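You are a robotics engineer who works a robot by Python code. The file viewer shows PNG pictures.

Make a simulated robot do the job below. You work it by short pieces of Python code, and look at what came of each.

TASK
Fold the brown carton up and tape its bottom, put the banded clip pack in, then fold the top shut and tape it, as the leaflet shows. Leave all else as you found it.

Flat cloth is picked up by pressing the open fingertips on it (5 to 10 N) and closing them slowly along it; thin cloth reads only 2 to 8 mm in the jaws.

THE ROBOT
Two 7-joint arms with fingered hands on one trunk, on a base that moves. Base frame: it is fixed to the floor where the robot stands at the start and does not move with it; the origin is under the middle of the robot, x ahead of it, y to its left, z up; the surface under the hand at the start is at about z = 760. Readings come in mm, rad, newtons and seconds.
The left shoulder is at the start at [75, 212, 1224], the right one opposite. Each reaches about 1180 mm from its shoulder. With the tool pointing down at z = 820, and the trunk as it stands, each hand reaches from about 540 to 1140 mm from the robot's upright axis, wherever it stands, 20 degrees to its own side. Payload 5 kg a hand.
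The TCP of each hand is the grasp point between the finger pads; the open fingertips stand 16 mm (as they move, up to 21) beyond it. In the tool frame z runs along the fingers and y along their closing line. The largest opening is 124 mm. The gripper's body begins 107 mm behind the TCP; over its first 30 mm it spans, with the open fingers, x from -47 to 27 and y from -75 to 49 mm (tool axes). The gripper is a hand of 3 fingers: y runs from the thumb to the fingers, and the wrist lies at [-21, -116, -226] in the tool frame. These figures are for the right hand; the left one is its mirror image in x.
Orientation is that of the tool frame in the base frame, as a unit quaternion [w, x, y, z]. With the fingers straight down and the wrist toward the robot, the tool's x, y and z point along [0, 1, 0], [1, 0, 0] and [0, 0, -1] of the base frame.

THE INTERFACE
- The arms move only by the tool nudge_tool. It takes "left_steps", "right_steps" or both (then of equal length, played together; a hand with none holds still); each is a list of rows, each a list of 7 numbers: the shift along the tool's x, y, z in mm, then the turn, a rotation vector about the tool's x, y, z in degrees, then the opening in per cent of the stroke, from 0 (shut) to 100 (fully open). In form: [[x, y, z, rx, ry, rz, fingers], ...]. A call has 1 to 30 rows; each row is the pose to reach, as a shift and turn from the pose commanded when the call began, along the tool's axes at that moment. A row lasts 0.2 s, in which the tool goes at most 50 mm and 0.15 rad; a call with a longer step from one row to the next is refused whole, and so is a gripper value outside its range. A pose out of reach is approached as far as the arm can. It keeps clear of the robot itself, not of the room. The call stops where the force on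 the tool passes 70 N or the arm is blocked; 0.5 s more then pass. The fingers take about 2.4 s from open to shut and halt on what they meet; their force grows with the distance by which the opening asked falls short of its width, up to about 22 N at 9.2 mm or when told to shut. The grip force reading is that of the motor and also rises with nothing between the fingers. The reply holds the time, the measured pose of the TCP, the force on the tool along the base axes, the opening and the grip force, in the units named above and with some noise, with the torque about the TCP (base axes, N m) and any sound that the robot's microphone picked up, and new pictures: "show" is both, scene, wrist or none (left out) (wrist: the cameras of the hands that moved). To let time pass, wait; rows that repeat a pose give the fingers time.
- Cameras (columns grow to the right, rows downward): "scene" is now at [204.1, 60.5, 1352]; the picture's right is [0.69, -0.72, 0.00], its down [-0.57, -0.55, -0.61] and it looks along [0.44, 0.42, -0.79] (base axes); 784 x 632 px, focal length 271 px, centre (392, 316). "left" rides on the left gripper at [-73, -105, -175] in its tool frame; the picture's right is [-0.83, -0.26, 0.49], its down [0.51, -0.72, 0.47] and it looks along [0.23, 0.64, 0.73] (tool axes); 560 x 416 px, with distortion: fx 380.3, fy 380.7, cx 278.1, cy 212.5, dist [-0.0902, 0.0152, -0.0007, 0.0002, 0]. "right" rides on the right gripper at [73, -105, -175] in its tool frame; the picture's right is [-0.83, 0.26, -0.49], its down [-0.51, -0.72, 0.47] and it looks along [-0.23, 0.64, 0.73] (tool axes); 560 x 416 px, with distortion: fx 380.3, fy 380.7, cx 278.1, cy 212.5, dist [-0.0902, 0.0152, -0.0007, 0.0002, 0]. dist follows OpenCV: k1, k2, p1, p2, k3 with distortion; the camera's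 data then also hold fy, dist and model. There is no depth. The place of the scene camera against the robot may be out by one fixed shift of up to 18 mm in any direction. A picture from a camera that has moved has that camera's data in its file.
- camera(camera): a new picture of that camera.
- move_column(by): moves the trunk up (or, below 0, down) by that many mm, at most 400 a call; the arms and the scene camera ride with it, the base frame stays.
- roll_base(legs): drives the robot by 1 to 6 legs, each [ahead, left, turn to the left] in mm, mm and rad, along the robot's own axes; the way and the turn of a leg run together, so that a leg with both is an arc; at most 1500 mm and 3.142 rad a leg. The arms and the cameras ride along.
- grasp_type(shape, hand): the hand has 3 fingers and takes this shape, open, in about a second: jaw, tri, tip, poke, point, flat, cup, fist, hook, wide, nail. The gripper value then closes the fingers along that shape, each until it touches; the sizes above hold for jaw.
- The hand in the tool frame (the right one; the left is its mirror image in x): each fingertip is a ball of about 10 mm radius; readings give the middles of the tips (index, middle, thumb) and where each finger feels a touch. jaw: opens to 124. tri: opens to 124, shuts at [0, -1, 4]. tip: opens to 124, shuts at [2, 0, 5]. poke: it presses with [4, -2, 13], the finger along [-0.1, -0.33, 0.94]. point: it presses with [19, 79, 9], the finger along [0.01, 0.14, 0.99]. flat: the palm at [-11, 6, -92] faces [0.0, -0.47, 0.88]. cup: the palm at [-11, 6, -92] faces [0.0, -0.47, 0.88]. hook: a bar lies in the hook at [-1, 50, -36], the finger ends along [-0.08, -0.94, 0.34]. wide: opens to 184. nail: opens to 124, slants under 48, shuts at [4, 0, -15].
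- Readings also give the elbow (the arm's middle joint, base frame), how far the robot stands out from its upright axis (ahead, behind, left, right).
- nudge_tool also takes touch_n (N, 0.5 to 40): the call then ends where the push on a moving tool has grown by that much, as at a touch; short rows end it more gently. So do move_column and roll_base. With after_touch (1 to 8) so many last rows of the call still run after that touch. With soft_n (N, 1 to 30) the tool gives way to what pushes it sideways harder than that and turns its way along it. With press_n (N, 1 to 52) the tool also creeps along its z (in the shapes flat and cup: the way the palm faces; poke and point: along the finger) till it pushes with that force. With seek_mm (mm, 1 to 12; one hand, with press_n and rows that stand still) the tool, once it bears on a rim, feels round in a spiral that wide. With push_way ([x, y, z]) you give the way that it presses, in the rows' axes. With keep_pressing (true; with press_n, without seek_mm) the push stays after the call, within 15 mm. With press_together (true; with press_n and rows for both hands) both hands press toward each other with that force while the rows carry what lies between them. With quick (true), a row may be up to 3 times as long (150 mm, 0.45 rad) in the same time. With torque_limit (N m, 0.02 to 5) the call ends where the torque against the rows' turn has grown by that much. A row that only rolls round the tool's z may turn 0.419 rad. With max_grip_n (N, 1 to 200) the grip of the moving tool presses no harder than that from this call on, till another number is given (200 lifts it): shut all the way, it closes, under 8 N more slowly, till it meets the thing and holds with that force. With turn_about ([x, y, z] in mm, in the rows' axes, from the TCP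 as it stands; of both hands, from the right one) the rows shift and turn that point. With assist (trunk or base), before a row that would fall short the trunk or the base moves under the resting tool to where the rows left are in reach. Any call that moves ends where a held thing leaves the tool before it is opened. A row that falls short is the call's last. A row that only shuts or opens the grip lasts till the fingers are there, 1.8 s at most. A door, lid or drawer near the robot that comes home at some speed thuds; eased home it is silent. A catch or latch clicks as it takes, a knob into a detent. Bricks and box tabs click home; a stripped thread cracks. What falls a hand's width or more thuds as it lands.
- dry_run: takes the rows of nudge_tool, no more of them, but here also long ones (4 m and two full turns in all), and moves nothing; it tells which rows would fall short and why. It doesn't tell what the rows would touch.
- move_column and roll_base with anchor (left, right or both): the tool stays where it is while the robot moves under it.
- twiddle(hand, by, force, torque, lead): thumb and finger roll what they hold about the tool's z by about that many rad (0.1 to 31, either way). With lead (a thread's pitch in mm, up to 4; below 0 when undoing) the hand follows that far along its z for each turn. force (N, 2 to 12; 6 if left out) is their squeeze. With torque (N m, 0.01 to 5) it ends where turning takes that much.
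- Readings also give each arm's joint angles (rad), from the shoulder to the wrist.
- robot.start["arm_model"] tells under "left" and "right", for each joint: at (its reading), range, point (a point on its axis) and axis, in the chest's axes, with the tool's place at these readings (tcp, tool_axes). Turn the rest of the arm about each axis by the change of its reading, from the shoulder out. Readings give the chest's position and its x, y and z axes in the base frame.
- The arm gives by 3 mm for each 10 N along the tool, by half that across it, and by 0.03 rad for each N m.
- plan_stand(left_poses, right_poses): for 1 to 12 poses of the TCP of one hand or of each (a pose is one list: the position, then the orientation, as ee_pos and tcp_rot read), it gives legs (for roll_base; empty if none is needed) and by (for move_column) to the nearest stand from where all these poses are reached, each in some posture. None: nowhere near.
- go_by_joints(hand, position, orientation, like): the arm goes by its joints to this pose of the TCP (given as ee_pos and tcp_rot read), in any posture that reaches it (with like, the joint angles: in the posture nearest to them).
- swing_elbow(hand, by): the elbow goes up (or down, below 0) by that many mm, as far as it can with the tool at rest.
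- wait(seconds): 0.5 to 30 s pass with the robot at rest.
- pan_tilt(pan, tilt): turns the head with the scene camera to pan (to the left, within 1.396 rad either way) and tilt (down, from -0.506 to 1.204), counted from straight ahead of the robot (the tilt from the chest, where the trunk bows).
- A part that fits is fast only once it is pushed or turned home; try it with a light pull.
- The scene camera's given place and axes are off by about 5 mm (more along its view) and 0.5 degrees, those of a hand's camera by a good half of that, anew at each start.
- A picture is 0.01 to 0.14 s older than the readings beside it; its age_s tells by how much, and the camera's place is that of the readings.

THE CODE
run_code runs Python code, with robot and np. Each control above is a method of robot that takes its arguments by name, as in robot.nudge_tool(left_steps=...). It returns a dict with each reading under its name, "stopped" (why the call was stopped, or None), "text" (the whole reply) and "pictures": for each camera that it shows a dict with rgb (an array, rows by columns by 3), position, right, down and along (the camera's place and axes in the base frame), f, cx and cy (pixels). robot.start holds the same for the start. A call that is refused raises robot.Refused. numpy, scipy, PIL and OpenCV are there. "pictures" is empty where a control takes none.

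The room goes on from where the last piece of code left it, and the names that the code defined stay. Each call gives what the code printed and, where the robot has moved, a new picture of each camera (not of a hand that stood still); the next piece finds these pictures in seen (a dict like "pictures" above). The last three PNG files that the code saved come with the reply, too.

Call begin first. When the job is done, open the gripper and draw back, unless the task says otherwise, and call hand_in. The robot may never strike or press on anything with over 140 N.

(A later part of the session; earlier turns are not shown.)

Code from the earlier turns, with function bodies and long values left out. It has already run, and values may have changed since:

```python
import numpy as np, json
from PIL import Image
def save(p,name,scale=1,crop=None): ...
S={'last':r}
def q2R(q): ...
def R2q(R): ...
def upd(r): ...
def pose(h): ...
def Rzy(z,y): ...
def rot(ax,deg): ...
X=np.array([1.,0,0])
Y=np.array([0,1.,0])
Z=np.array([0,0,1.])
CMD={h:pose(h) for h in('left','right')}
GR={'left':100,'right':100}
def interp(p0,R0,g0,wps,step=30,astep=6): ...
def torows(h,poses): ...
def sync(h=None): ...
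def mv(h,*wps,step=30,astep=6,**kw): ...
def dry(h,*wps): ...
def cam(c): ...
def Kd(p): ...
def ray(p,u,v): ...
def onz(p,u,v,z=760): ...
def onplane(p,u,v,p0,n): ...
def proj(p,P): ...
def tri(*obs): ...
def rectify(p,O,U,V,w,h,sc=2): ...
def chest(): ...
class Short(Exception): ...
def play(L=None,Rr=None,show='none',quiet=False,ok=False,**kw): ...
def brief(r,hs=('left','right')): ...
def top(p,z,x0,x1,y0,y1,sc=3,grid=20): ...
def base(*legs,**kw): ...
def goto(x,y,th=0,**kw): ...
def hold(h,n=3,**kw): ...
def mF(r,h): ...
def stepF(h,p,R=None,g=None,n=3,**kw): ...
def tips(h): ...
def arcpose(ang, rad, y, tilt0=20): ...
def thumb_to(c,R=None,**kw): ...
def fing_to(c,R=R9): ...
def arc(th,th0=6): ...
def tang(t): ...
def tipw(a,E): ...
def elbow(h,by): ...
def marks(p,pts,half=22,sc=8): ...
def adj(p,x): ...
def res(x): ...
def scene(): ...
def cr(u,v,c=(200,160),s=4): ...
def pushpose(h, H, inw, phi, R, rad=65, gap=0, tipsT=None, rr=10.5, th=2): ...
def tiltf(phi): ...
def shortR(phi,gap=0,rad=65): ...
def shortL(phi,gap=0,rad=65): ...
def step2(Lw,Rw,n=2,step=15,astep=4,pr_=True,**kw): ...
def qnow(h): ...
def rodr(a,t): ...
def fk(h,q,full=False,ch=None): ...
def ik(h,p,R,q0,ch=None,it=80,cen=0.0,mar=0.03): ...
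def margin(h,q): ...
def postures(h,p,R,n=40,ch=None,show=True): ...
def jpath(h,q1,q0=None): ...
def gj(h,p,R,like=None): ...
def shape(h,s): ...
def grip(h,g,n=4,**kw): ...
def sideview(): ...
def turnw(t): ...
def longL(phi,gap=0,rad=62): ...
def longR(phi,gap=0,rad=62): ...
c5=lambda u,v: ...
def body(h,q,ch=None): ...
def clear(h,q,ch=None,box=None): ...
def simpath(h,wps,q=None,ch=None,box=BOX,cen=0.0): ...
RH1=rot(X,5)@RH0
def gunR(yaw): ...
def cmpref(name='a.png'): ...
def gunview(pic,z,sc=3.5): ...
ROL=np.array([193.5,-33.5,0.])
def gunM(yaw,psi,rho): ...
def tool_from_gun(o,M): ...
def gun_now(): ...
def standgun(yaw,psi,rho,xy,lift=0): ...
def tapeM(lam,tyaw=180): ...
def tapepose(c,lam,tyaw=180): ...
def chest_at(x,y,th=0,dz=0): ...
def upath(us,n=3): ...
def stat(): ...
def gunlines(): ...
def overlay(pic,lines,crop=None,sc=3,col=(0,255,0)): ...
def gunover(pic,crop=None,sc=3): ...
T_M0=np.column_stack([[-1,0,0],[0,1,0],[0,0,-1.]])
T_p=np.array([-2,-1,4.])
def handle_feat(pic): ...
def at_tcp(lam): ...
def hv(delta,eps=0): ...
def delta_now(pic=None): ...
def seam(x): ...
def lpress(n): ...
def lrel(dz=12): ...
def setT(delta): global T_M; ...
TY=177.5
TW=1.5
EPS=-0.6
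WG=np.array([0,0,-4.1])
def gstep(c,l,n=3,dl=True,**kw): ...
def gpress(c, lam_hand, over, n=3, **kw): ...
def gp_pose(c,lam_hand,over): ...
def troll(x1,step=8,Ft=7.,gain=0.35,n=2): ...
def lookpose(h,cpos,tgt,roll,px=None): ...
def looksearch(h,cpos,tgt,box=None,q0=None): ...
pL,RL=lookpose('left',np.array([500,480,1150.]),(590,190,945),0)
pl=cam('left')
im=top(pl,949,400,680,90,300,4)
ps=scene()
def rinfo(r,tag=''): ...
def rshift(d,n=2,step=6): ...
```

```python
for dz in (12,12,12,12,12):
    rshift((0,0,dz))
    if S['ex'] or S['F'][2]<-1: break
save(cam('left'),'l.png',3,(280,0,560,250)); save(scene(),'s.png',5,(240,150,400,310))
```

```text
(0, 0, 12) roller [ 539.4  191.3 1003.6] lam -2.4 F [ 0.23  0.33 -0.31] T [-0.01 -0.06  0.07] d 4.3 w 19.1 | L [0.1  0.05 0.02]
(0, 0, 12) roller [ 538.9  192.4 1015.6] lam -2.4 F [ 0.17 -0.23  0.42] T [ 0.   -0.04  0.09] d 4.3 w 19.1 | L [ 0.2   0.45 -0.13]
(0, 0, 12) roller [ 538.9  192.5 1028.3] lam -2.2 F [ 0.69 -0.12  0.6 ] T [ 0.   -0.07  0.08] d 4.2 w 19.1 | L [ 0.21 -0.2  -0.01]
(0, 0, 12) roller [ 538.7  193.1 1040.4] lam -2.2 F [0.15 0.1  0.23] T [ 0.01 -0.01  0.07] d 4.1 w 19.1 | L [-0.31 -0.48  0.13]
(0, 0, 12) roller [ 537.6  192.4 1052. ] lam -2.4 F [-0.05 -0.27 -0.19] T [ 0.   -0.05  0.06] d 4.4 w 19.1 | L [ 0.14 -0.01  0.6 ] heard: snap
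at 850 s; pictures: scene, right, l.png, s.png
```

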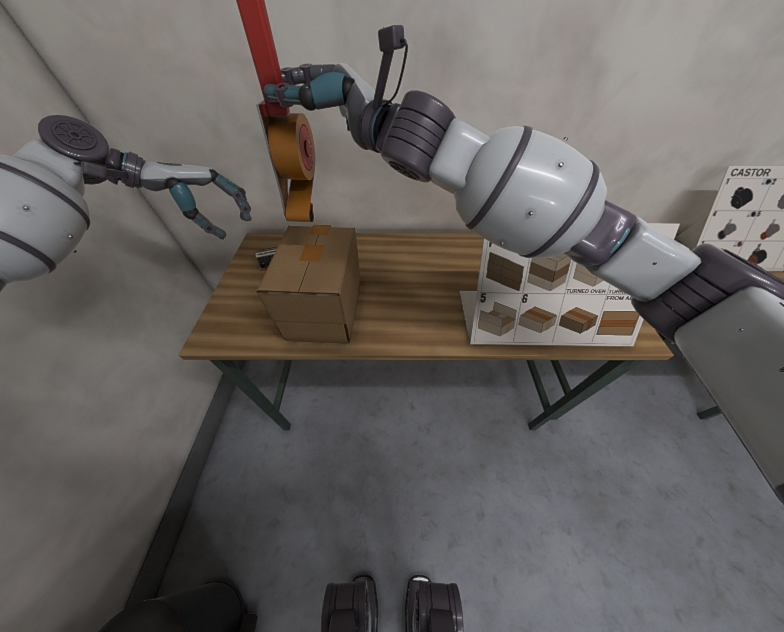

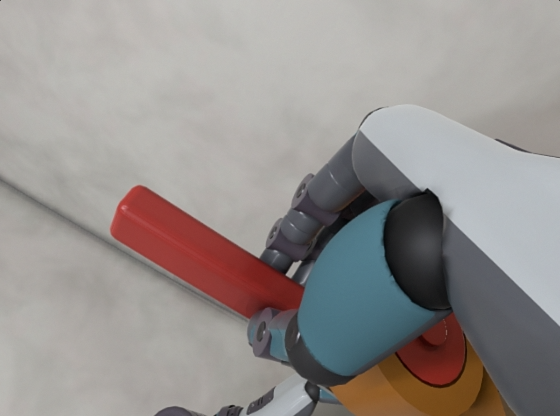

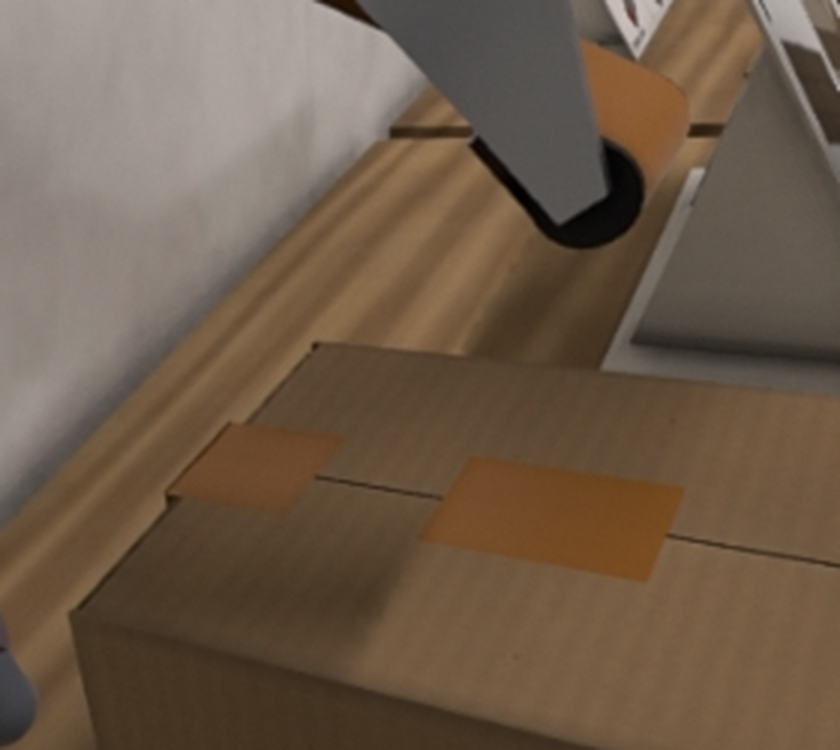

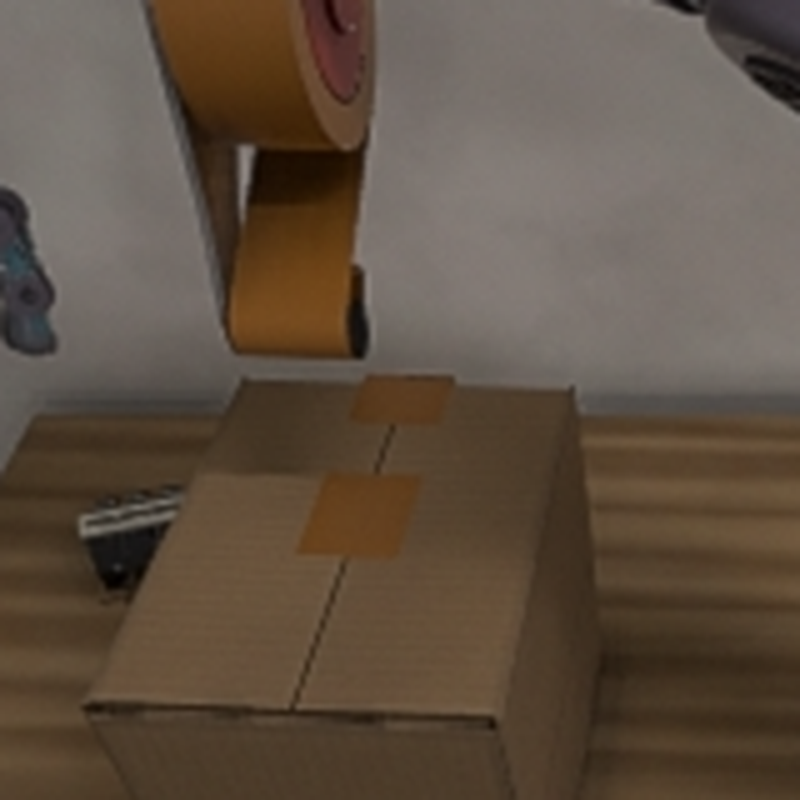

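```python
BX=(np.array([414,100,760.]),np.array([662,288,950.]))
wps=[gp_pose((695,187,1040),-15,0),gp_pose((692,187,893),-15,0),gp_pose((671.5,188.5,893),-15,27),gp_pose((671.5,188.5,950),-15,27),
     gp_pose((655,188.5,970),20,0),gp_pose((650,188.5,961),28,12),gp_pose((540,193,961),28,12),gp_pose((426,198,961),28,12),
     gp_pose((395,199,960),80,-8),gp_pose((404,199,940),95,-15),gp_pose((404,199,892),95,-15)]
q=simpath('right',wps,box=BX)
print(S['last']['stands out'])
```

```text
[ 779.  179. 1220.] e 0.001 [ 2.29  0.31 -1.98  1.21  1.25  0.1   2.42] m 0.58 el [ 323. -328. 1318.] {'leaf': (169, 'fore'), 'table': (406, 'wrist'), 'wall': (128, 'palm'), 'box': (236, 'palm')}
[ 776.  179. 1073.] e 0.000 [ 1.98  0.33 -1.76  1.16  1.18  0.08  2.18] m 0.73 el [ 328. -333. 1182.] {'leaf': (38, 'fore'), 'table': (259, 'wrist'), 'wall': (130, 'palm'), 'box': (101, 'palm')}
[ 665.  185. 1091.] e 0.000 [ 1.56  0.43 -1.13  1.57  0.77 -0.37  2.12] m 0.83 el [ 268. -380. 1027.] {'leaf': (65, 'fore'), 'table': (190, 'elbow'), 'wall': (241, 'palm'), 'box': (106, 'palm')}
[ 665.  185. 1148.] e 0.000 [ 1.63  0.43 -1.11  1.6   0.81 -0.44  2.14] m 0.83 el [ 280. -383. 1057.] {'leaf': (86, 'fore'), 'table': (213, 'elbow'), 'wall': (241, 'palm'), 'box': (159, 'palm')}
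[ 620.  186. 1165.] e 0.000 [ 1.42  0.39 -0.95  1.66  0.3  -0.14  1.96] m 0.79 el [ 243. -366.  976.] {'leaf': (79, 'fore'), 'table': (155, 'elbow'), 'wall': (277, 'palm'), 'box': (138, 'wrist')}
[ 551.  189. 1133.] e 0.000 [ 1.24  0.38 -0.87  1.79  0.15 -0.1   1.86] m 0.72 el [ 193. -363.  911.] {'leaf': (99, 'fore'), 'table': (141, 'elbow'), 'wall': (342, 'palm'), 'box': (104, 'wrist')}
[ 441.  193. 1133.] e 0.000 [ 1.06  0.39 -0.82  2.07  0.07 -0.27  1.82] m 0.45 el [ 132. -367.  861.] {'leaf': (166, 'fore'), 'table': (166, 'fore'), 'wall': (452, 'palm'), 'box': (108, 'palm')}
[ 327.  198. 1133.] e 0.000 [ 0.89  0.37 -0.83  2.31 -0.04 -0.41  1.77] m 0.21 el [  64. -359.  817.] {'leaf': (240, 'fore'), 'table': (216, 'fore'), 'wall': (566, 'palm'), 'box': (155, 'palm')}
[ 220.  203. 1053.] e 0.000 [ 0.65  0.36 -0.8   2.16 -0.49  0.45  1.34] m 0.35 el [ -37. -354.  781.] {'leaf': (230, 'fore'), 'table': (176, 'wrist'), 'wall': (620, 'wrist'), 'box': (159, 'palm')}
[ 217.  203. 1007.] e 0.000 [ 0.64  0.33 -0.77  2.04 -0.55  0.71  1.17] m 0.47 el [ -39. -345.  777.] {'leaf': (204, 'fore'), 'table': (127, 'wrist'), 'wall': (591, 'wrist'), 'box': (142, 'palm')}
[217. 203. 959.] e 0.000 [ 0.6   0.32 -0.76  1.96 -0.54  0.81  1.1 ] m 0.55 el [ -59. -338.  772.] {'leaf': (199, 'wrist'), 'table': (98, 'wrist'), 'wall': (591, 'wrist'), 'box': (142, 'palm')}
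[897.0, 262.0, 699.0, 504.0]
at 850 s; pictures: none, as the robot has not moved
```

```python
r=mv('right',gp_pose((640,188,1040),-5,0),gp_pose((700,187,1010),-10,0),step=15,astep=3,quiet=True); rinfo(r); print(qnow('right'),clear('right',qnow('right')))
def lput(x,n=20,y=None):
    y=seam(x)+1 if y is None else y
    r=mv('left',(np.array([x,y,982.]),RH1),step=20,quiet=True,ok=True)
    r=mv('left',(np.array([x,y,966.]),RH1),step=5,quiet=True,ok=True); print(r['left_ee_pos'],mF(r,'left'))
    return lpress(n)
r=mv('left',(np.array([520,330,1020.]),RH1),(np.array([500,seam(500)+1,1005.]),RH1),quiet=True,ok=True)
lput(500,20)
print(qnow('left'),clear('left',qnow('left')))
```

```text
roller [ 694.9  187.5 1013.9] lam -11.8 F [0.3 0.3 0.1] T [-0.   -0.    0.04] d 2.5 w 19.1 | L [0.4 0.1 0.7]
[ 2.05  0.37 -1.64  1.25  0.92 -0.02  2.38] {'leaf': (114, 'fore'), 'table': (358, 'fore'), 'wall': (138, 'palm')}
[498.7, 197.7, 966.8] [-0.8 -0.8  3. ]
press [499.8, 196.7, 965.0] [-1.08  0.36 14.69] ['left_touch: [[-12.0, 34.8, 16.1], -, [-3.7, -39.9, 16.1]]']
[ 1.37  1.02 -0.84  2.05  1.28 -1.02 -0.61] {'leaf': (419, 'palm'), 'table': (255, 'thumb'), 'wall': (125, 'elbow')}
at 860 s; pictures: scene, right, left
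```

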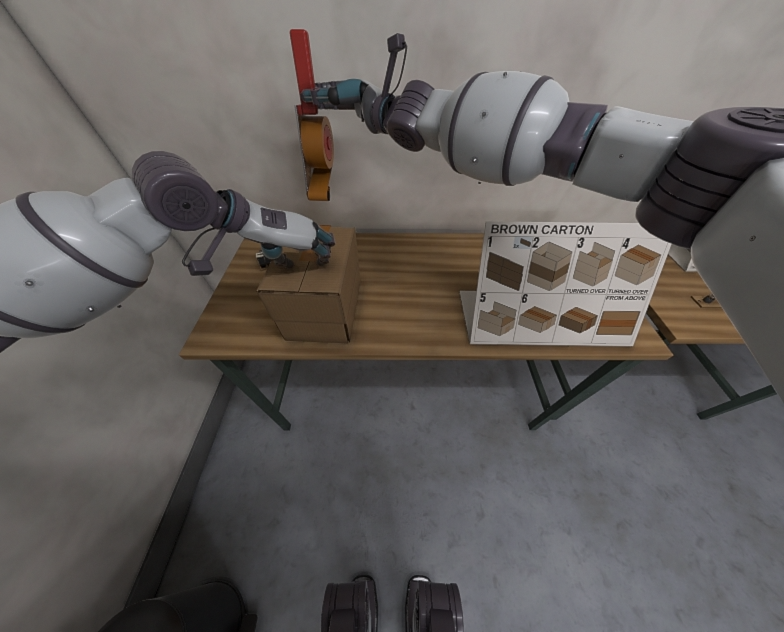

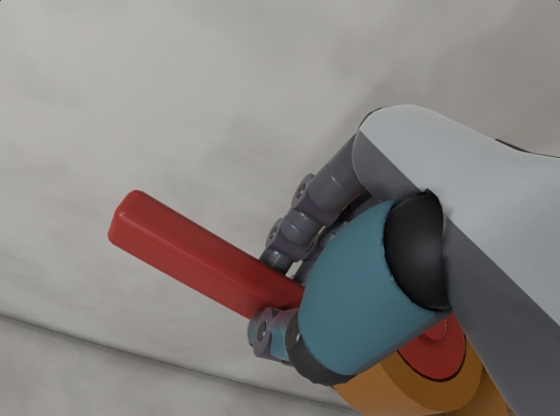

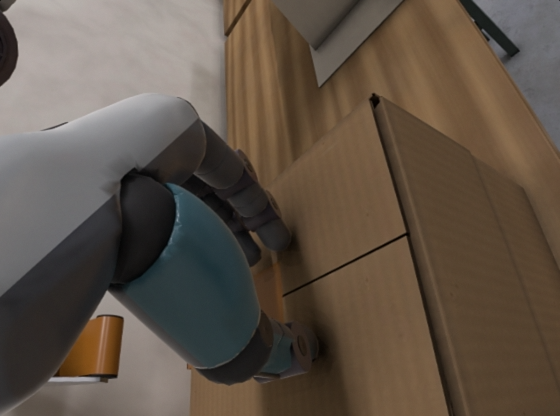

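```python
def gp(c,lh,ov,n=2,step=6,astep=2,**kw):
    p_,R_=gp_pose(c,lh,ov); s=interp(*CMD['right'],GR['right'],[(p_,R_)],step,astep); s+=[s[-1]]*n
    r=play(Rr=s,quiet=True,**kw); rinfo(r,'%s %s %s'%(np.round(c,1),lh,ov)); return r
gp((694,188,950),-12,0); print(clear('right',qnow('right')))
gp((688,188,910),-12,0); print(clear('right',qnow('right')))
gp((680,188.5,893),-13,2); print(clear('right',qnow('right')))
for ov in (8,16,22,27): gp((671.5,189,893),-15,ov)
```

```text
[694 188 950] -12 0 roller [688.4 189.  954.3] lam -13.6 F [-0.01  0.   -0.01] T [ 0.04 -0.07 -0.01] d 2.4 w 18.4 | L [-0.68 -0.09 20.43]
{'leaf': (67, 'fore'), 'table': (305, 'fore'), 'wall': (139, 'palm')}
[688 188 910] -12 0 roller [685.9 188.4 913.4] lam -12.8 F [ 0.04 -0.16  0.05] T [-0.02 -0.05  0.04] d 1.6 w 18.1 | L [ 0.4  -0.27 21.05]
{'leaf': (37, 'fore'), 'table': (266, 'fore'), 'wall': (144, 'palm')}
[680.  188.5 893. ] -13 2 roller [672.1 188.4 898.8] lam -13.3 F [ 0.3  -0.15  0.41] T [ 0.   -0.03 -0.03] d 0.9 w 18.1 | L [-0.62  0.68 19.31]
{'leaf': (31, 'fore'), 'table': (253, 'fore'), 'wall': (156, 'palm')}
[671.5 189.  893. ] -15 8 roller [669.1 188.  894.6] lam -7.4 F [0.91 0.   0.21] T [-0.04 -0.04 -0.26] d -6.8 w 18.5 | L [-1.09  1.18 20.33]
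[671.5 189.  893. ] -15 16 roller [667.8 187.7 896. ] lam -1.1 F [ 2.3  -0.07  0.04] T [ 0.   -0.02 -0.45] d -12.6 w 18.6 | L [-0.83  1.19 20.17]
[671.5 189.  893. ] -15 22 roller [662.7 186.3 895.6] lam 3.9 F [ 3.76 -0.22  0.04] T [-0.04 -0.02 -0.69] d -17.4 w 19.9 | L [-1.3   1.04 20.18]
[671.5 189.  893. ] -15 27 roller [669.5 185.4 894.9] lam 11.0 F [ 4.97 -0.43  0.47] T [-0.03 -0.04 -0.86] d -24.0 w 20.1 | L [-0.26  0.79 20.29]
at 874 s; pictures: scene, right
```

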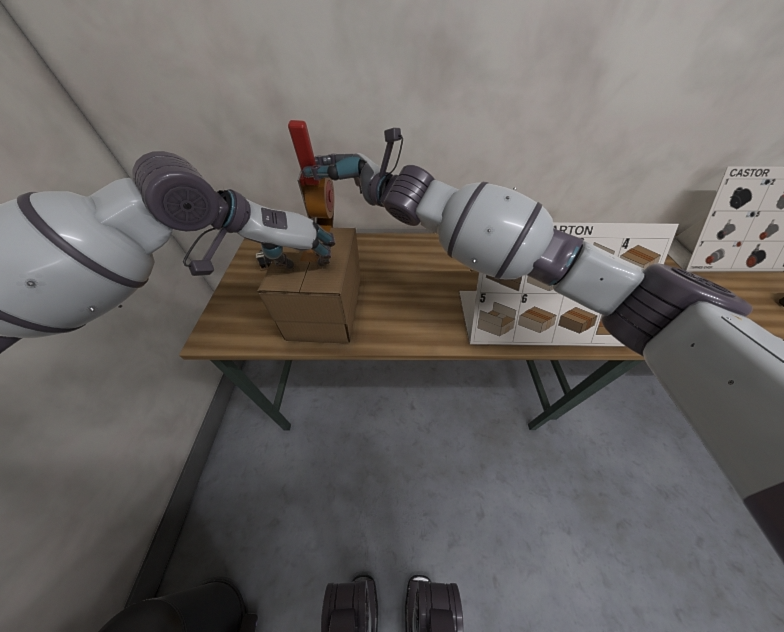

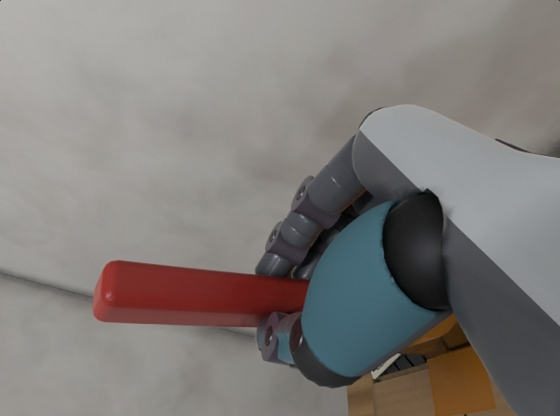

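```python
for z in (899,905,911,917,923,929,935,941,946): gp((671.5,190.5,z),-16,28,n=1)
```

```text
[671.5 190.5 899. ] -16 28 roller [666.6 187.1 900.4] lam 9.9 F [5.5 0.1 0.1] T [-0.09 -0.01 -0.87] d -23.9 w 19.5 | L [-2.7  1.  19.8]
[671.5 190.5 905. ] -16 28 roller [667.3 186.4 904.7] lam 9.9 F [5.6 0.  0.8] T [-0.06 -0.   -0.86] d -23.8 w 19.5 | L [-0.9  1.5 20.1] heard: rip
[671.5 190.5 911. ] -16 28 roller [666.5 185.8 912. ] lam 9.9 F [ 4.5 -0.6  0.2] T [-0.07 -0.03 -0.84] d -23.9 w 19.5 | L [-2.5  0.7 20.4]
[671.5 190.5 917. ] -16 28 roller [663.7 186.5 919.1] lam 9.7 F [ 4.9 -1.  -0.7] T [-0.03 -0.01 -0.83] d -23.7 w 19.5 | L [-1.7 -1.1 21.1] heard: rip
[671.5 190.5 923. ] -16 28 roller [666.3 184.6 925.6] lam 10.2 F [ 5.   0.1 -0.7] T [-0.05 -0.02 -0.83] d -24.3 w 19.7 | L [-1.   1.5 20.4]
[671.5 190.5 929. ] -16 28 roller [669. 186. 931.] lam 10.8 F [4.7 0.6 1.1] T [-0.05 -0.   -0.79] d -24.9 w 19.8 | L [-0.7  1.5 19.9]
[671.5 190.5 935. ] -16 28 roller [669.9 184.9 936.4] lam 11.2 F [ 5.1 -0.1  1. ] T [-0.06  0.01 -0.82] d -25.2 w 19.8 | L [-0.6  0.8 19.5] heard: rip
[671.5 190.5 941. ] -16 28 roller [669.7 186.1 941.8] lam 11.4 F [ 4.3 -0.9  0.1] T [-0.04 -0.02 -0.82] d -25.4 w 19.8 | L [-2.   1.1 21.3]
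[671.5 190.5 946. ] -16 28 roller [670.1 185.5 947.2] lam 11.4 F [4.6 0.2 0. ] T [-0.04  0.01 -0.83] d -25.4 w 19.8 | L [-1.6  2.3 20.6]
at 881 s; pictures: scene, right
```

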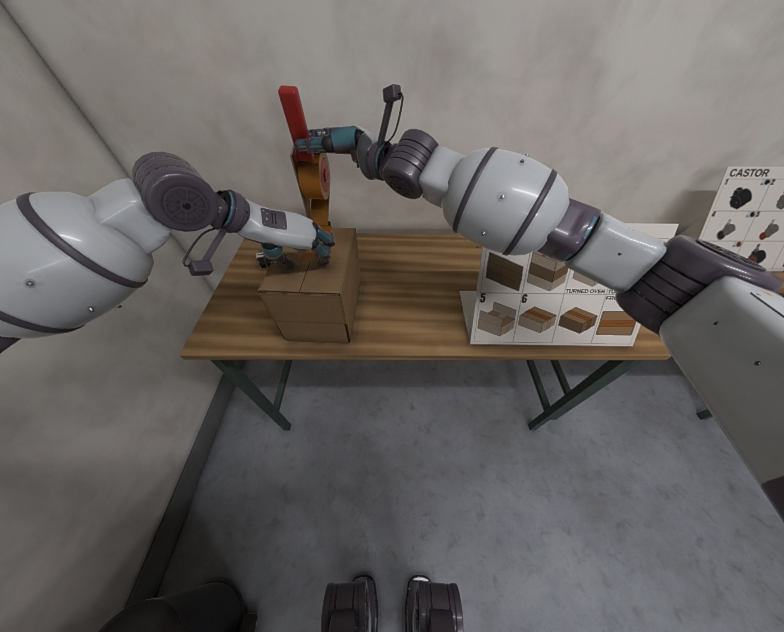

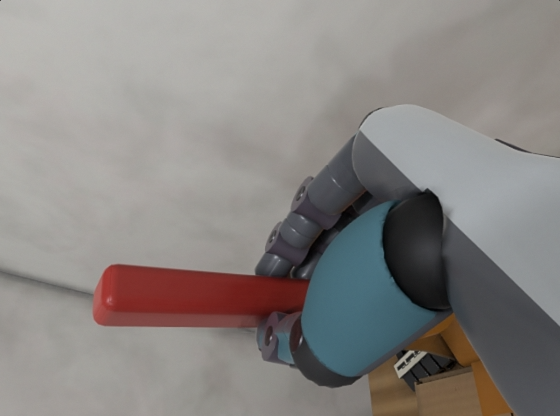

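```python
gp((671.5,190.5,946),-4,26)
gp((671.5,190.5,946),11,24)
gp((671,190.5,951),12,23)
gp((669.5,190.5,955),15,20)
gp((667,190,958),19,16)
```

```text
[671.5 190.5 946. ] -4 26 roller [662.  187.4 944.7] lam 18.9 F [ 3.78 -0.63  0.68] T [-0.02  0.   -0.65] d -21.2 w 19.8 | L [-2.09  0.73 19.68]
[671.5 190.5 946. ] 11 24 roller [660.6 189.9 940.2] lam 31.3 F [ 4.41 -0.01  0.12] T [-0.    0.   -0.58] d -19.0 w 20.3 | L [-1.38 -0.05 20.39]
[671.  190.5 951. ] 12 23 roller [660.6 188.4 947.2] lam 31.4 F [ 3.73 -0.93  1.27] T [ 0.01 -0.03 -0.51] d -18.0 w 20.2 | L [-1.14  0.54 19.38]
[669.5 190.5 955. ] 15 20 roller [658.  187.9 952.6] lam 31.4 F [2.93 0.08 2.73] T [ 0.01  0.01 -0.47] d -15.3 w 19.6 | L [-0.89  0.42 19.43]
[667 190 958] 19 16 roller [657.9 189.  956. ] lam 31.9 F [ 1.66 -0.08  3.76] T [ 0.03 -0.02 -0.4 ] d -12.1 w 19.7 | L [ 0.2   0.29 19.6 ] heard: rip
at 888 s; pictures: scene, right
```

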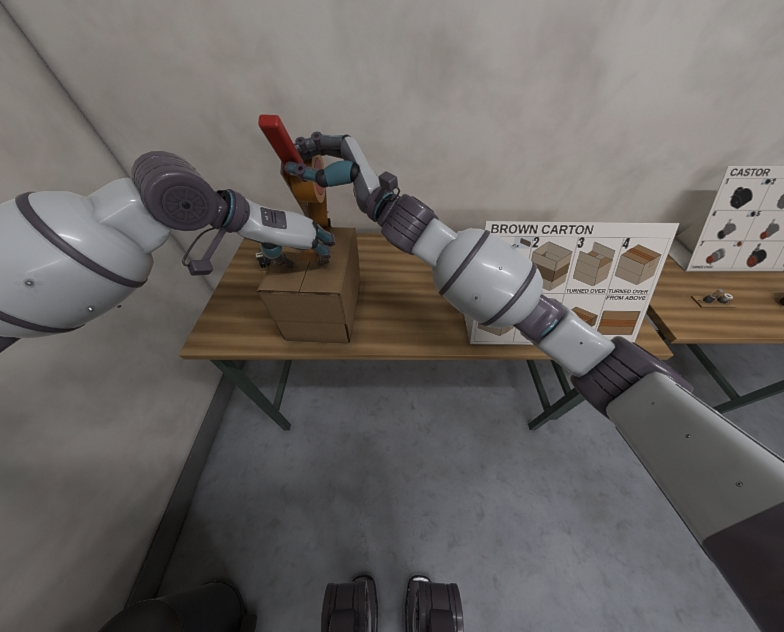

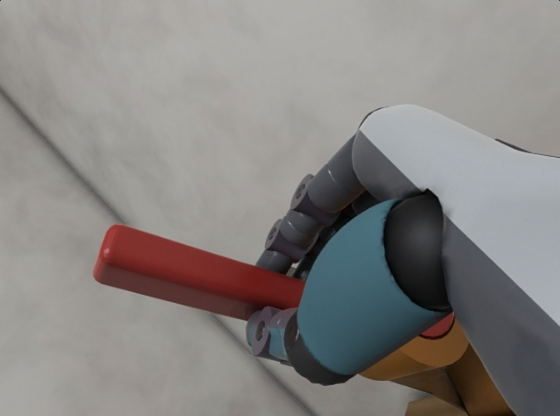

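```python
gp((661,190,961),21,14)
gp((654,190,961),21,14)
r=lrel(12)
r=mv('left',(np.array([490,230,1000.]),RH1),(np.array([500,380,1010.]),RH1),(pL+[-60,20,0],RL),quiet=True,ok=True); rinfo(r); print(qnow('left'),clear('left',qnow('left')))
save(cam('left'),'l.png',2)
```

```text
[661 190 961] 21 14 roller [651.9 189.9 958. ] lam 32.5 F [2.02 0.13 4.69] T [ 0.    0.02 -0.4 ] d -10.2 w 19.7 | L [ 0.85 -0.23 19.47]
[654 190 961] 21 14 roller [647.7 190.2 959.3] lam 32.6 F [0.83 0.16 6.42] T [ 0.02  0.04 -0.42] d -10.3 w 19.7 | L [ 0.86  0.27 19.11]
 roller [644.7 191.8 958.1] lam 32.0 F [-0.3 -0.5  8.2] T [-0.01  0.05 -0.23] d -10.0 w 19.5 | L [-0.5  1.4  0.1]
[ 1.39  1.09 -0.72  1.42  2.02 -1.22 -0.59] {'leaf': (656, 'thumb'), 'table': (273, 'thumb'), 'wall': (105, 'elbow')}
at 895 s; pictures: scene, right, left, l.png
```

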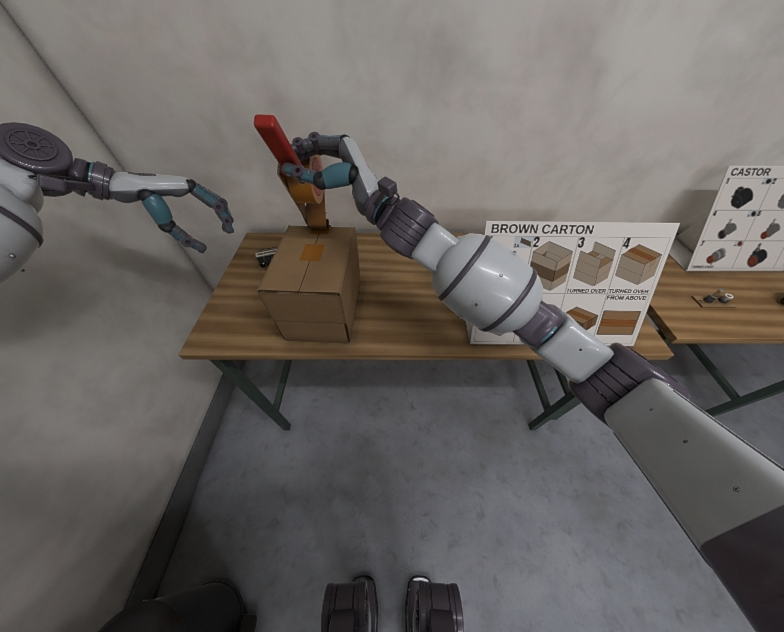

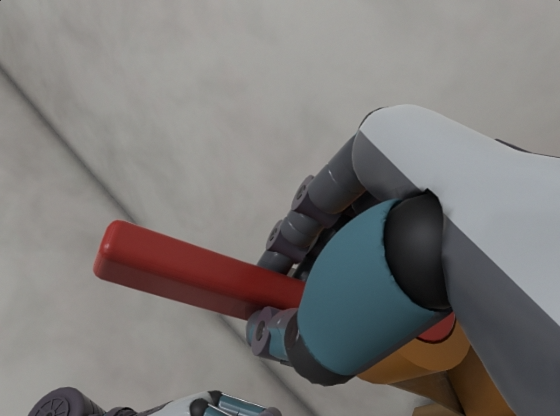

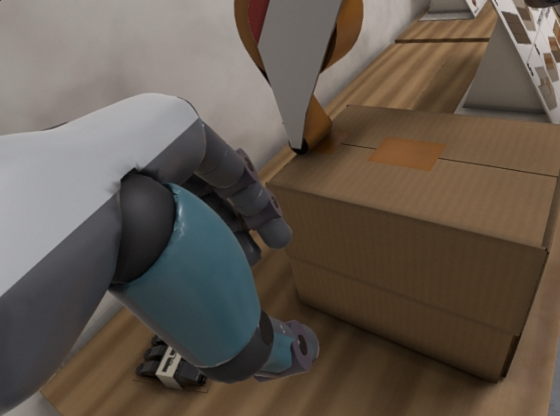

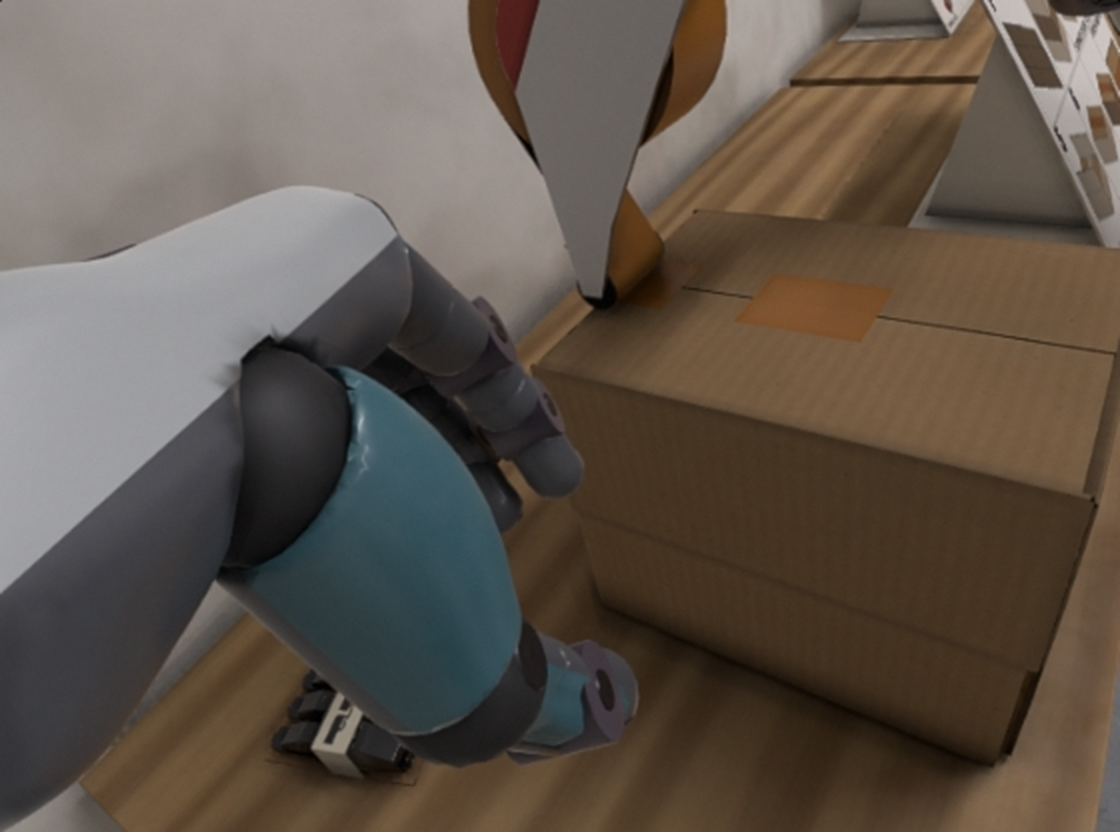

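```python
TS=dict(x=654.,z=961.,lh=22.,ov=14.,dy=0.)
def troll(x1,step=10,Ft=7.5,gain=0.5,n=1):
    while TS['x']>x1+1e-6:
        TS['x']=max(x1,TS['x']-step)
        r=gp((TS['x'],seam(TS['x'])+TS['dy'],TS['z']),TS['lh'],TS['ov'],n=n)
        if r['stopped']: print('STOP',r['stopped']); break
        if abs(S['F'][0])>3 or S['F'][2]<4 or S['F'][2]>13 or any('snap' in e for e in S['ex']): print('check'); break
        TS['z']+=float(np.clip(gain*(S['F'][2]-Ft),-1.5,1.5))
troll(544)
save(cam('left'),'l.png',2)
```

```text
[644. 189. 961.] 22.0 14.0 roller [636.3 189.5 958.5] lam 33.6 F [-0.5 -0.1  7.8] T [ 0.    0.04 -0.23] d -10.7 w 19.5 | L [-0.2  0.   0.7]
[634.  189.4 961.2] 22.0 14.0 roller [634.9 187.3 961.2] lam 35.8 F [-0.4  0.4  5.1] T [ 0.04  0.04 -0.33] d -12.8 w 19.5 | L [ 0.7 -0.3  0.7]
[624.  189.8 960. ] 22.0 14.0 roller [627.1 186.8 961.7] lam 36.7 F [ 0.7 -0.4  6.2] T [ 0.    0.03 -0.3 ] d -13.7 w 19.5 | L [ 0.1 -0.2  0.9] heard: rip
[614.  190.3 959.3] 22.0 14.0 roller [616.2 189.8 960.7] lam 36.3 F [-0.3 -0.6  5.3] T [ 0.02  0.03 -0.29] d -13.2 w 19.6 | L [-0.7 -0.9 -0.6]
[604.  190.7 958.2] 22.0 14.0 roller [608.8 189.6 959.3] lam 36.6 F [ 0.  -0.3  5. ] T [-0.02  0.01 -0.3 ] d -13.7 w 19.7 | L [ 0.9 -0.9  0.4] heard: rip
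[594.  191.1 957. ] 22.0 14.0 roller [594.1 189.1 958. ] lam 36.7 F [ 0.1 -0.5  6.3] T [ 0.01  0.01 -0.38] d -14.8 w 19.8 | L [ 0.  -0.3 -0.1]
[584.  191.5 956.4] 22.0 14.0 roller [586.7 189.2 958.3] lam 37.2 F [1.2 0.2 6.2] T [-0.05  0.01 -0.46] d -15.3 w 20.1 | L [-0.7  0.5 -0.2] heard: rip
[574.  192.  955.7] 22.0 14.0 roller [576.6 190.3 958. ] lam 37.0 F [ 1.1 -0.1  6.1] T [-0.01  0.03 -0.46] d -15.1 w 20.1 | L [ 0.4 -1.   0.5]
[564.  192.4 955. ] 22.0 14.0 roller [567.5 189.5 957.3] lam 37.6 F [ 0.8 -0.6  7.3] T [ 0.01 -0.   -0.5 ] d -15.7 w 20.1 | L [-0.5  0.4  0. ] heard: rip
[554.  192.8 954.9] 22.0 14.0 roller [557.3 190.2 958.8] lam 37.6 F [0.5 0.4 6.1] T [-0.01 -0.   -0.46] d -15.5 w 20.1 | L [-0.7  0.8 -0.7]
[544.  193.2 954.2] 22.0 14.0 roller [548.5 190.3 958.2] lam 37.9 F [0.2 0.7 7.8] T [ 0.03  0.06 -0.51] d -15.8 w 20.1 | L [ 0.1 -0.8  0.4] heard: rip
at 904 s; pictures: scene, right, l.png
```

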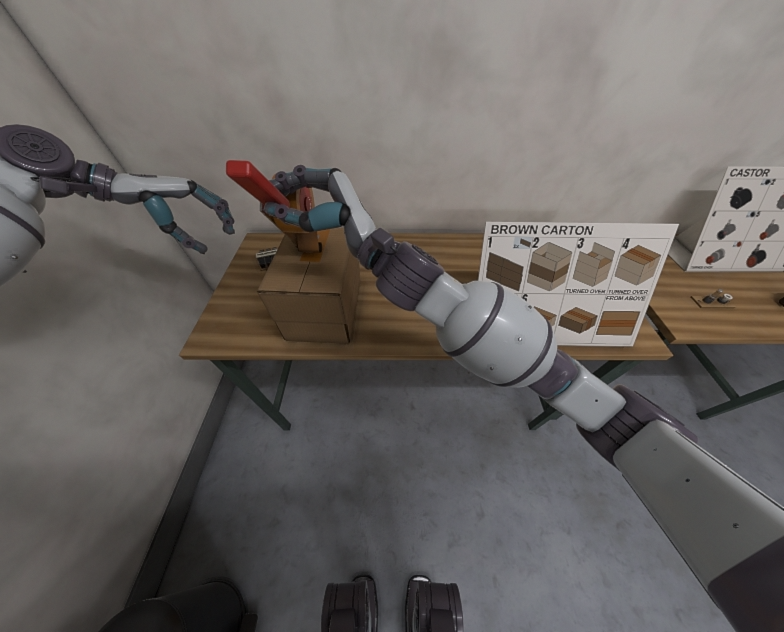

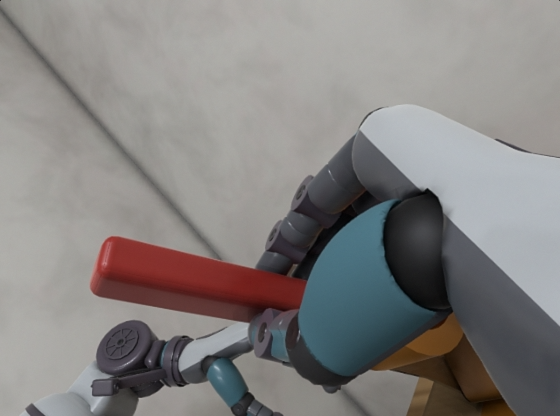

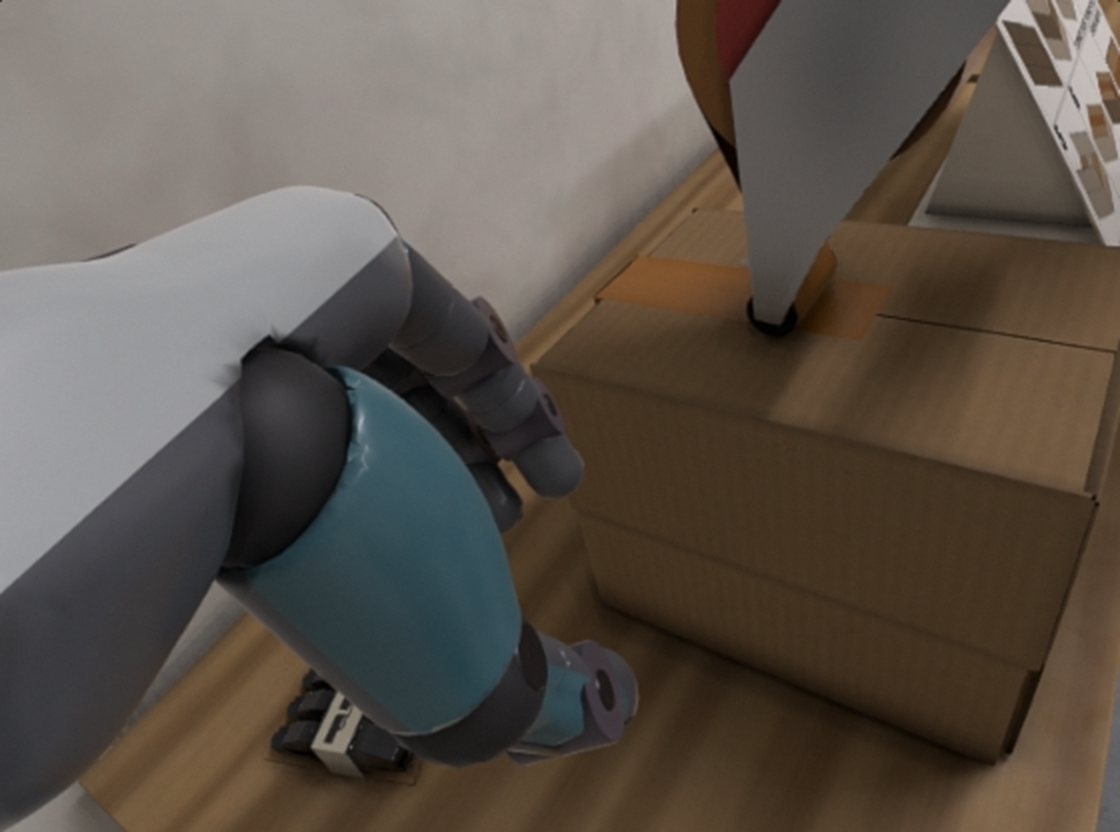

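```python
TS['dy']=1.5
troll(424,Ft=7.0)
save(cam('left'),'l.png',2); print(qnow('right'))
```

```text
[534.  195.2 954.3] 22.0 14.0 roller [540.5 192.4 958. ] lam 38.4 F [ 1.6 -0.1  6.8] T [-0.05  0.06 -0.56] d -16.2 w 20.1 | L [-0.3  0.  -0.3]
[524.  195.6 954.2] 22.0 14.0 roller [528.1 191.8 958.2] lam 38.2 F [ 0.7 -0.3  7. ] T [-0.03  0.05 -0.56] d -15.9 w 19.7 | L [-1.1 -0.4 -0.4] heard: rip
[514.  196.  954.2] 22.0 14.0 roller [522.6 193.6 961.1] lam 39.7 F [0.6 0.3 7.5] T [-0.01  0.04 -0.59] d -17.6 w 19.8 | L [-0.6  0.1 -0.5]
[504.  196.5 954.5] 22.0 14.0 roller [511.7 193.1 962.5] lam 39.6 F [0.6 0.5 6. ] T [ 0.03  0.03 -0.51] d -17.5 w 19.8 | L [-0.5  0.   0. ] heard: rip
[494.  196.9 954. ] 22.0 14.0 roller [504.  193.9 961.9] lam 40.0 F [ 0.3 -0.6  7.8] T [ 0.    0.02 -0.57] d -17.8 w 19.8 | L [0.2 0.2 0.3]
[484.  197.3 954.4] 22.0 14.0 roller [491.7 195.6 960.6] lam 39.1 F [ 0.8 -0.3  7.1] T [-0.02  0.05 -0.51] d -17.1 w 19.8 | L [-0.9  1.  -0.3] heard: rip
[474.  197.7 954.4] 22.0 14.0 roller [479.8 195.4 958.6] lam 38.3 F [ 1.4 -0.1  8. ] T [-0.02  0.07 -0.56] d -16.2 w 19.8 | L [-0.3 -0.4  0. ]
[464.  198.2 954.9] 22.0 14.0 roller [465.1 195.8 957.6] lam 36.8 F [ 1.1 -0.3  6.8] T [-0.04  0.03 -0.54] d -14.8 w 19.8 | L [-0.5 -0.2 -0.1] heard: rip
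[454.  198.6 954.8] 22.0 14.0 roller [454.  196.8 957. ] lam 36.7 F [ 0.7 -0.7  6.9] T [-0.02  0.02 -0.54] d -14.5 w 19.8 | L [-0.1  0.2  0.2]
[444.  199.  954.8] 22.0 14.0 roller [443.1 198.  957.7] lam 36.6 F [0.3 0.5 8.5] T [-0.01  0.02 -0.49] d -14.5 w 19.8 | L [-0.4 -0.1 -0.5] heard: rip
[434.  199.4 955.5] 22.0 14.0 roller [434.7 199.  958.3] lam 36.6 F [0.4 0.6 7.3] T [-0.05  0.02 -0.53] d -14.5 w 19.6 | L [-0.7  0.4  0.3]
[424.  199.9 955.7] 22.0 14.0 roller [422.8 199.  957.1] lam 36.4 F [1.3 0.  7.2] T [-0.01  0.05 -0.51] d -14.2 w 19.6 | L [-0.7 -0.1 -0.1] heard: rip
[ 1.01  0.43 -0.94  2.31 -0.19 -0.52  2.09]
at 914 s; pictures: scene, right, l.png
```

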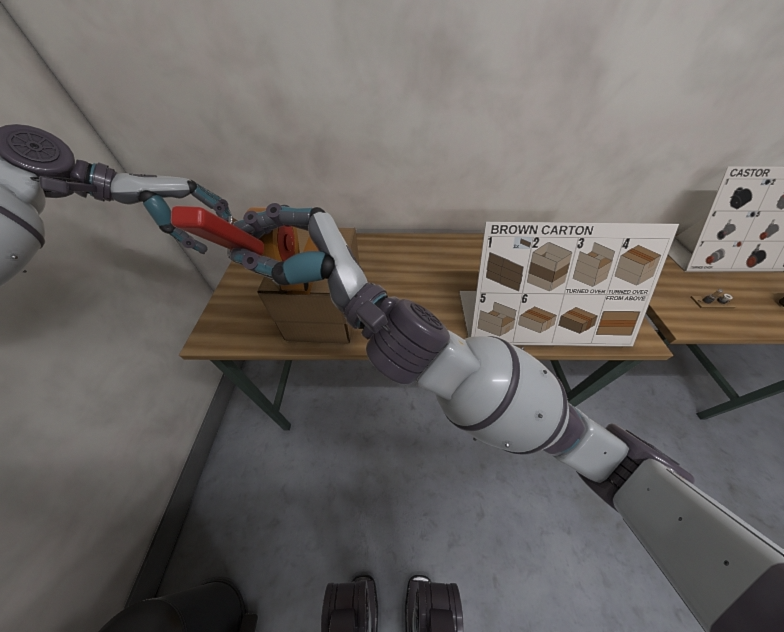

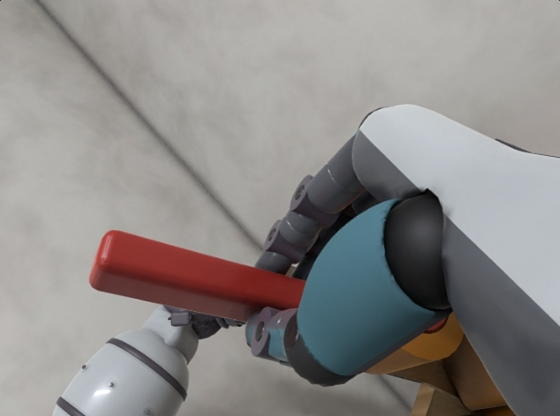

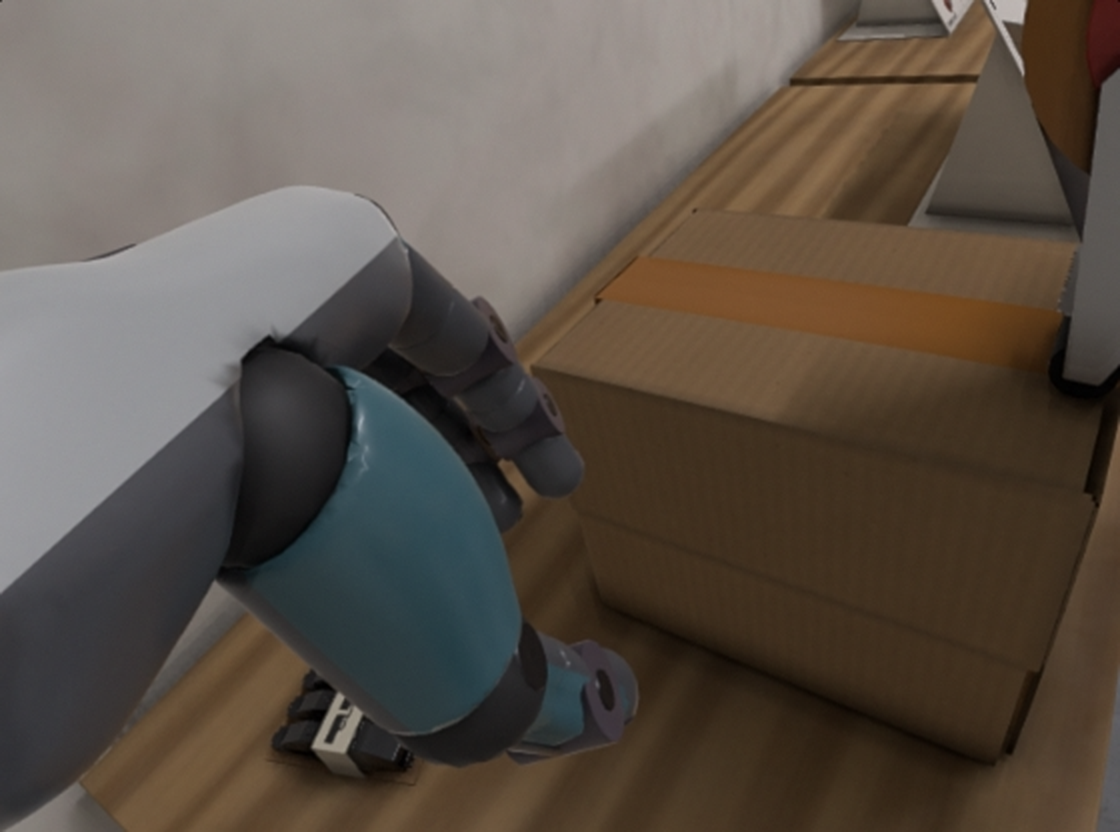

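```python
gp((424,200,958),30,8,n=1)
gp((424,200,959),46,4,n=1)
print(qnow('right'))
r=mv('left',(pL+[-170,20,-10],RL),quiet=True,ok=True); print(qnow('left'),clear('left',qnow('left')))
pl=cam('left'); save(pl,'l.png',2)
setT(S['d']); im=gunover(pl,(280,0,560,300),3)
try: Image.fromarray(im).save('o.png')
except Exception as e: print(e); im.save('o.png')
setT(0)
```

```text
[424 200 958] 30 8 roller [435.7 200.3 968.9] lam 42.2 F [0.3 0.7 4.9] T [-0.02  0.04 -0.22] d -12.7 w 19.7 | L [ 0.1 -0.3  0.4]
[424 200 959] 46 4 roller [425.  197.8 957.3] lam 51.1 F [ 0.1 -0.5  2.2] T [-0.01  0.02  0.01] d -5.1 w 19.9 | L [ 0.4  0.8 -0.5]
[ 0.83  0.4  -0.87  2.26 -0.52 -0.12  1.95]
[ 1.12  1.36 -0.66  1.73  2.18 -1.01 -0.62] {'leaf': (666, 'thumb'), 'table': (256, 'thumb'), 'wall': (56, 'elbow')}
at 919 s; pictures: scene, right, left, l.png, o.png
```

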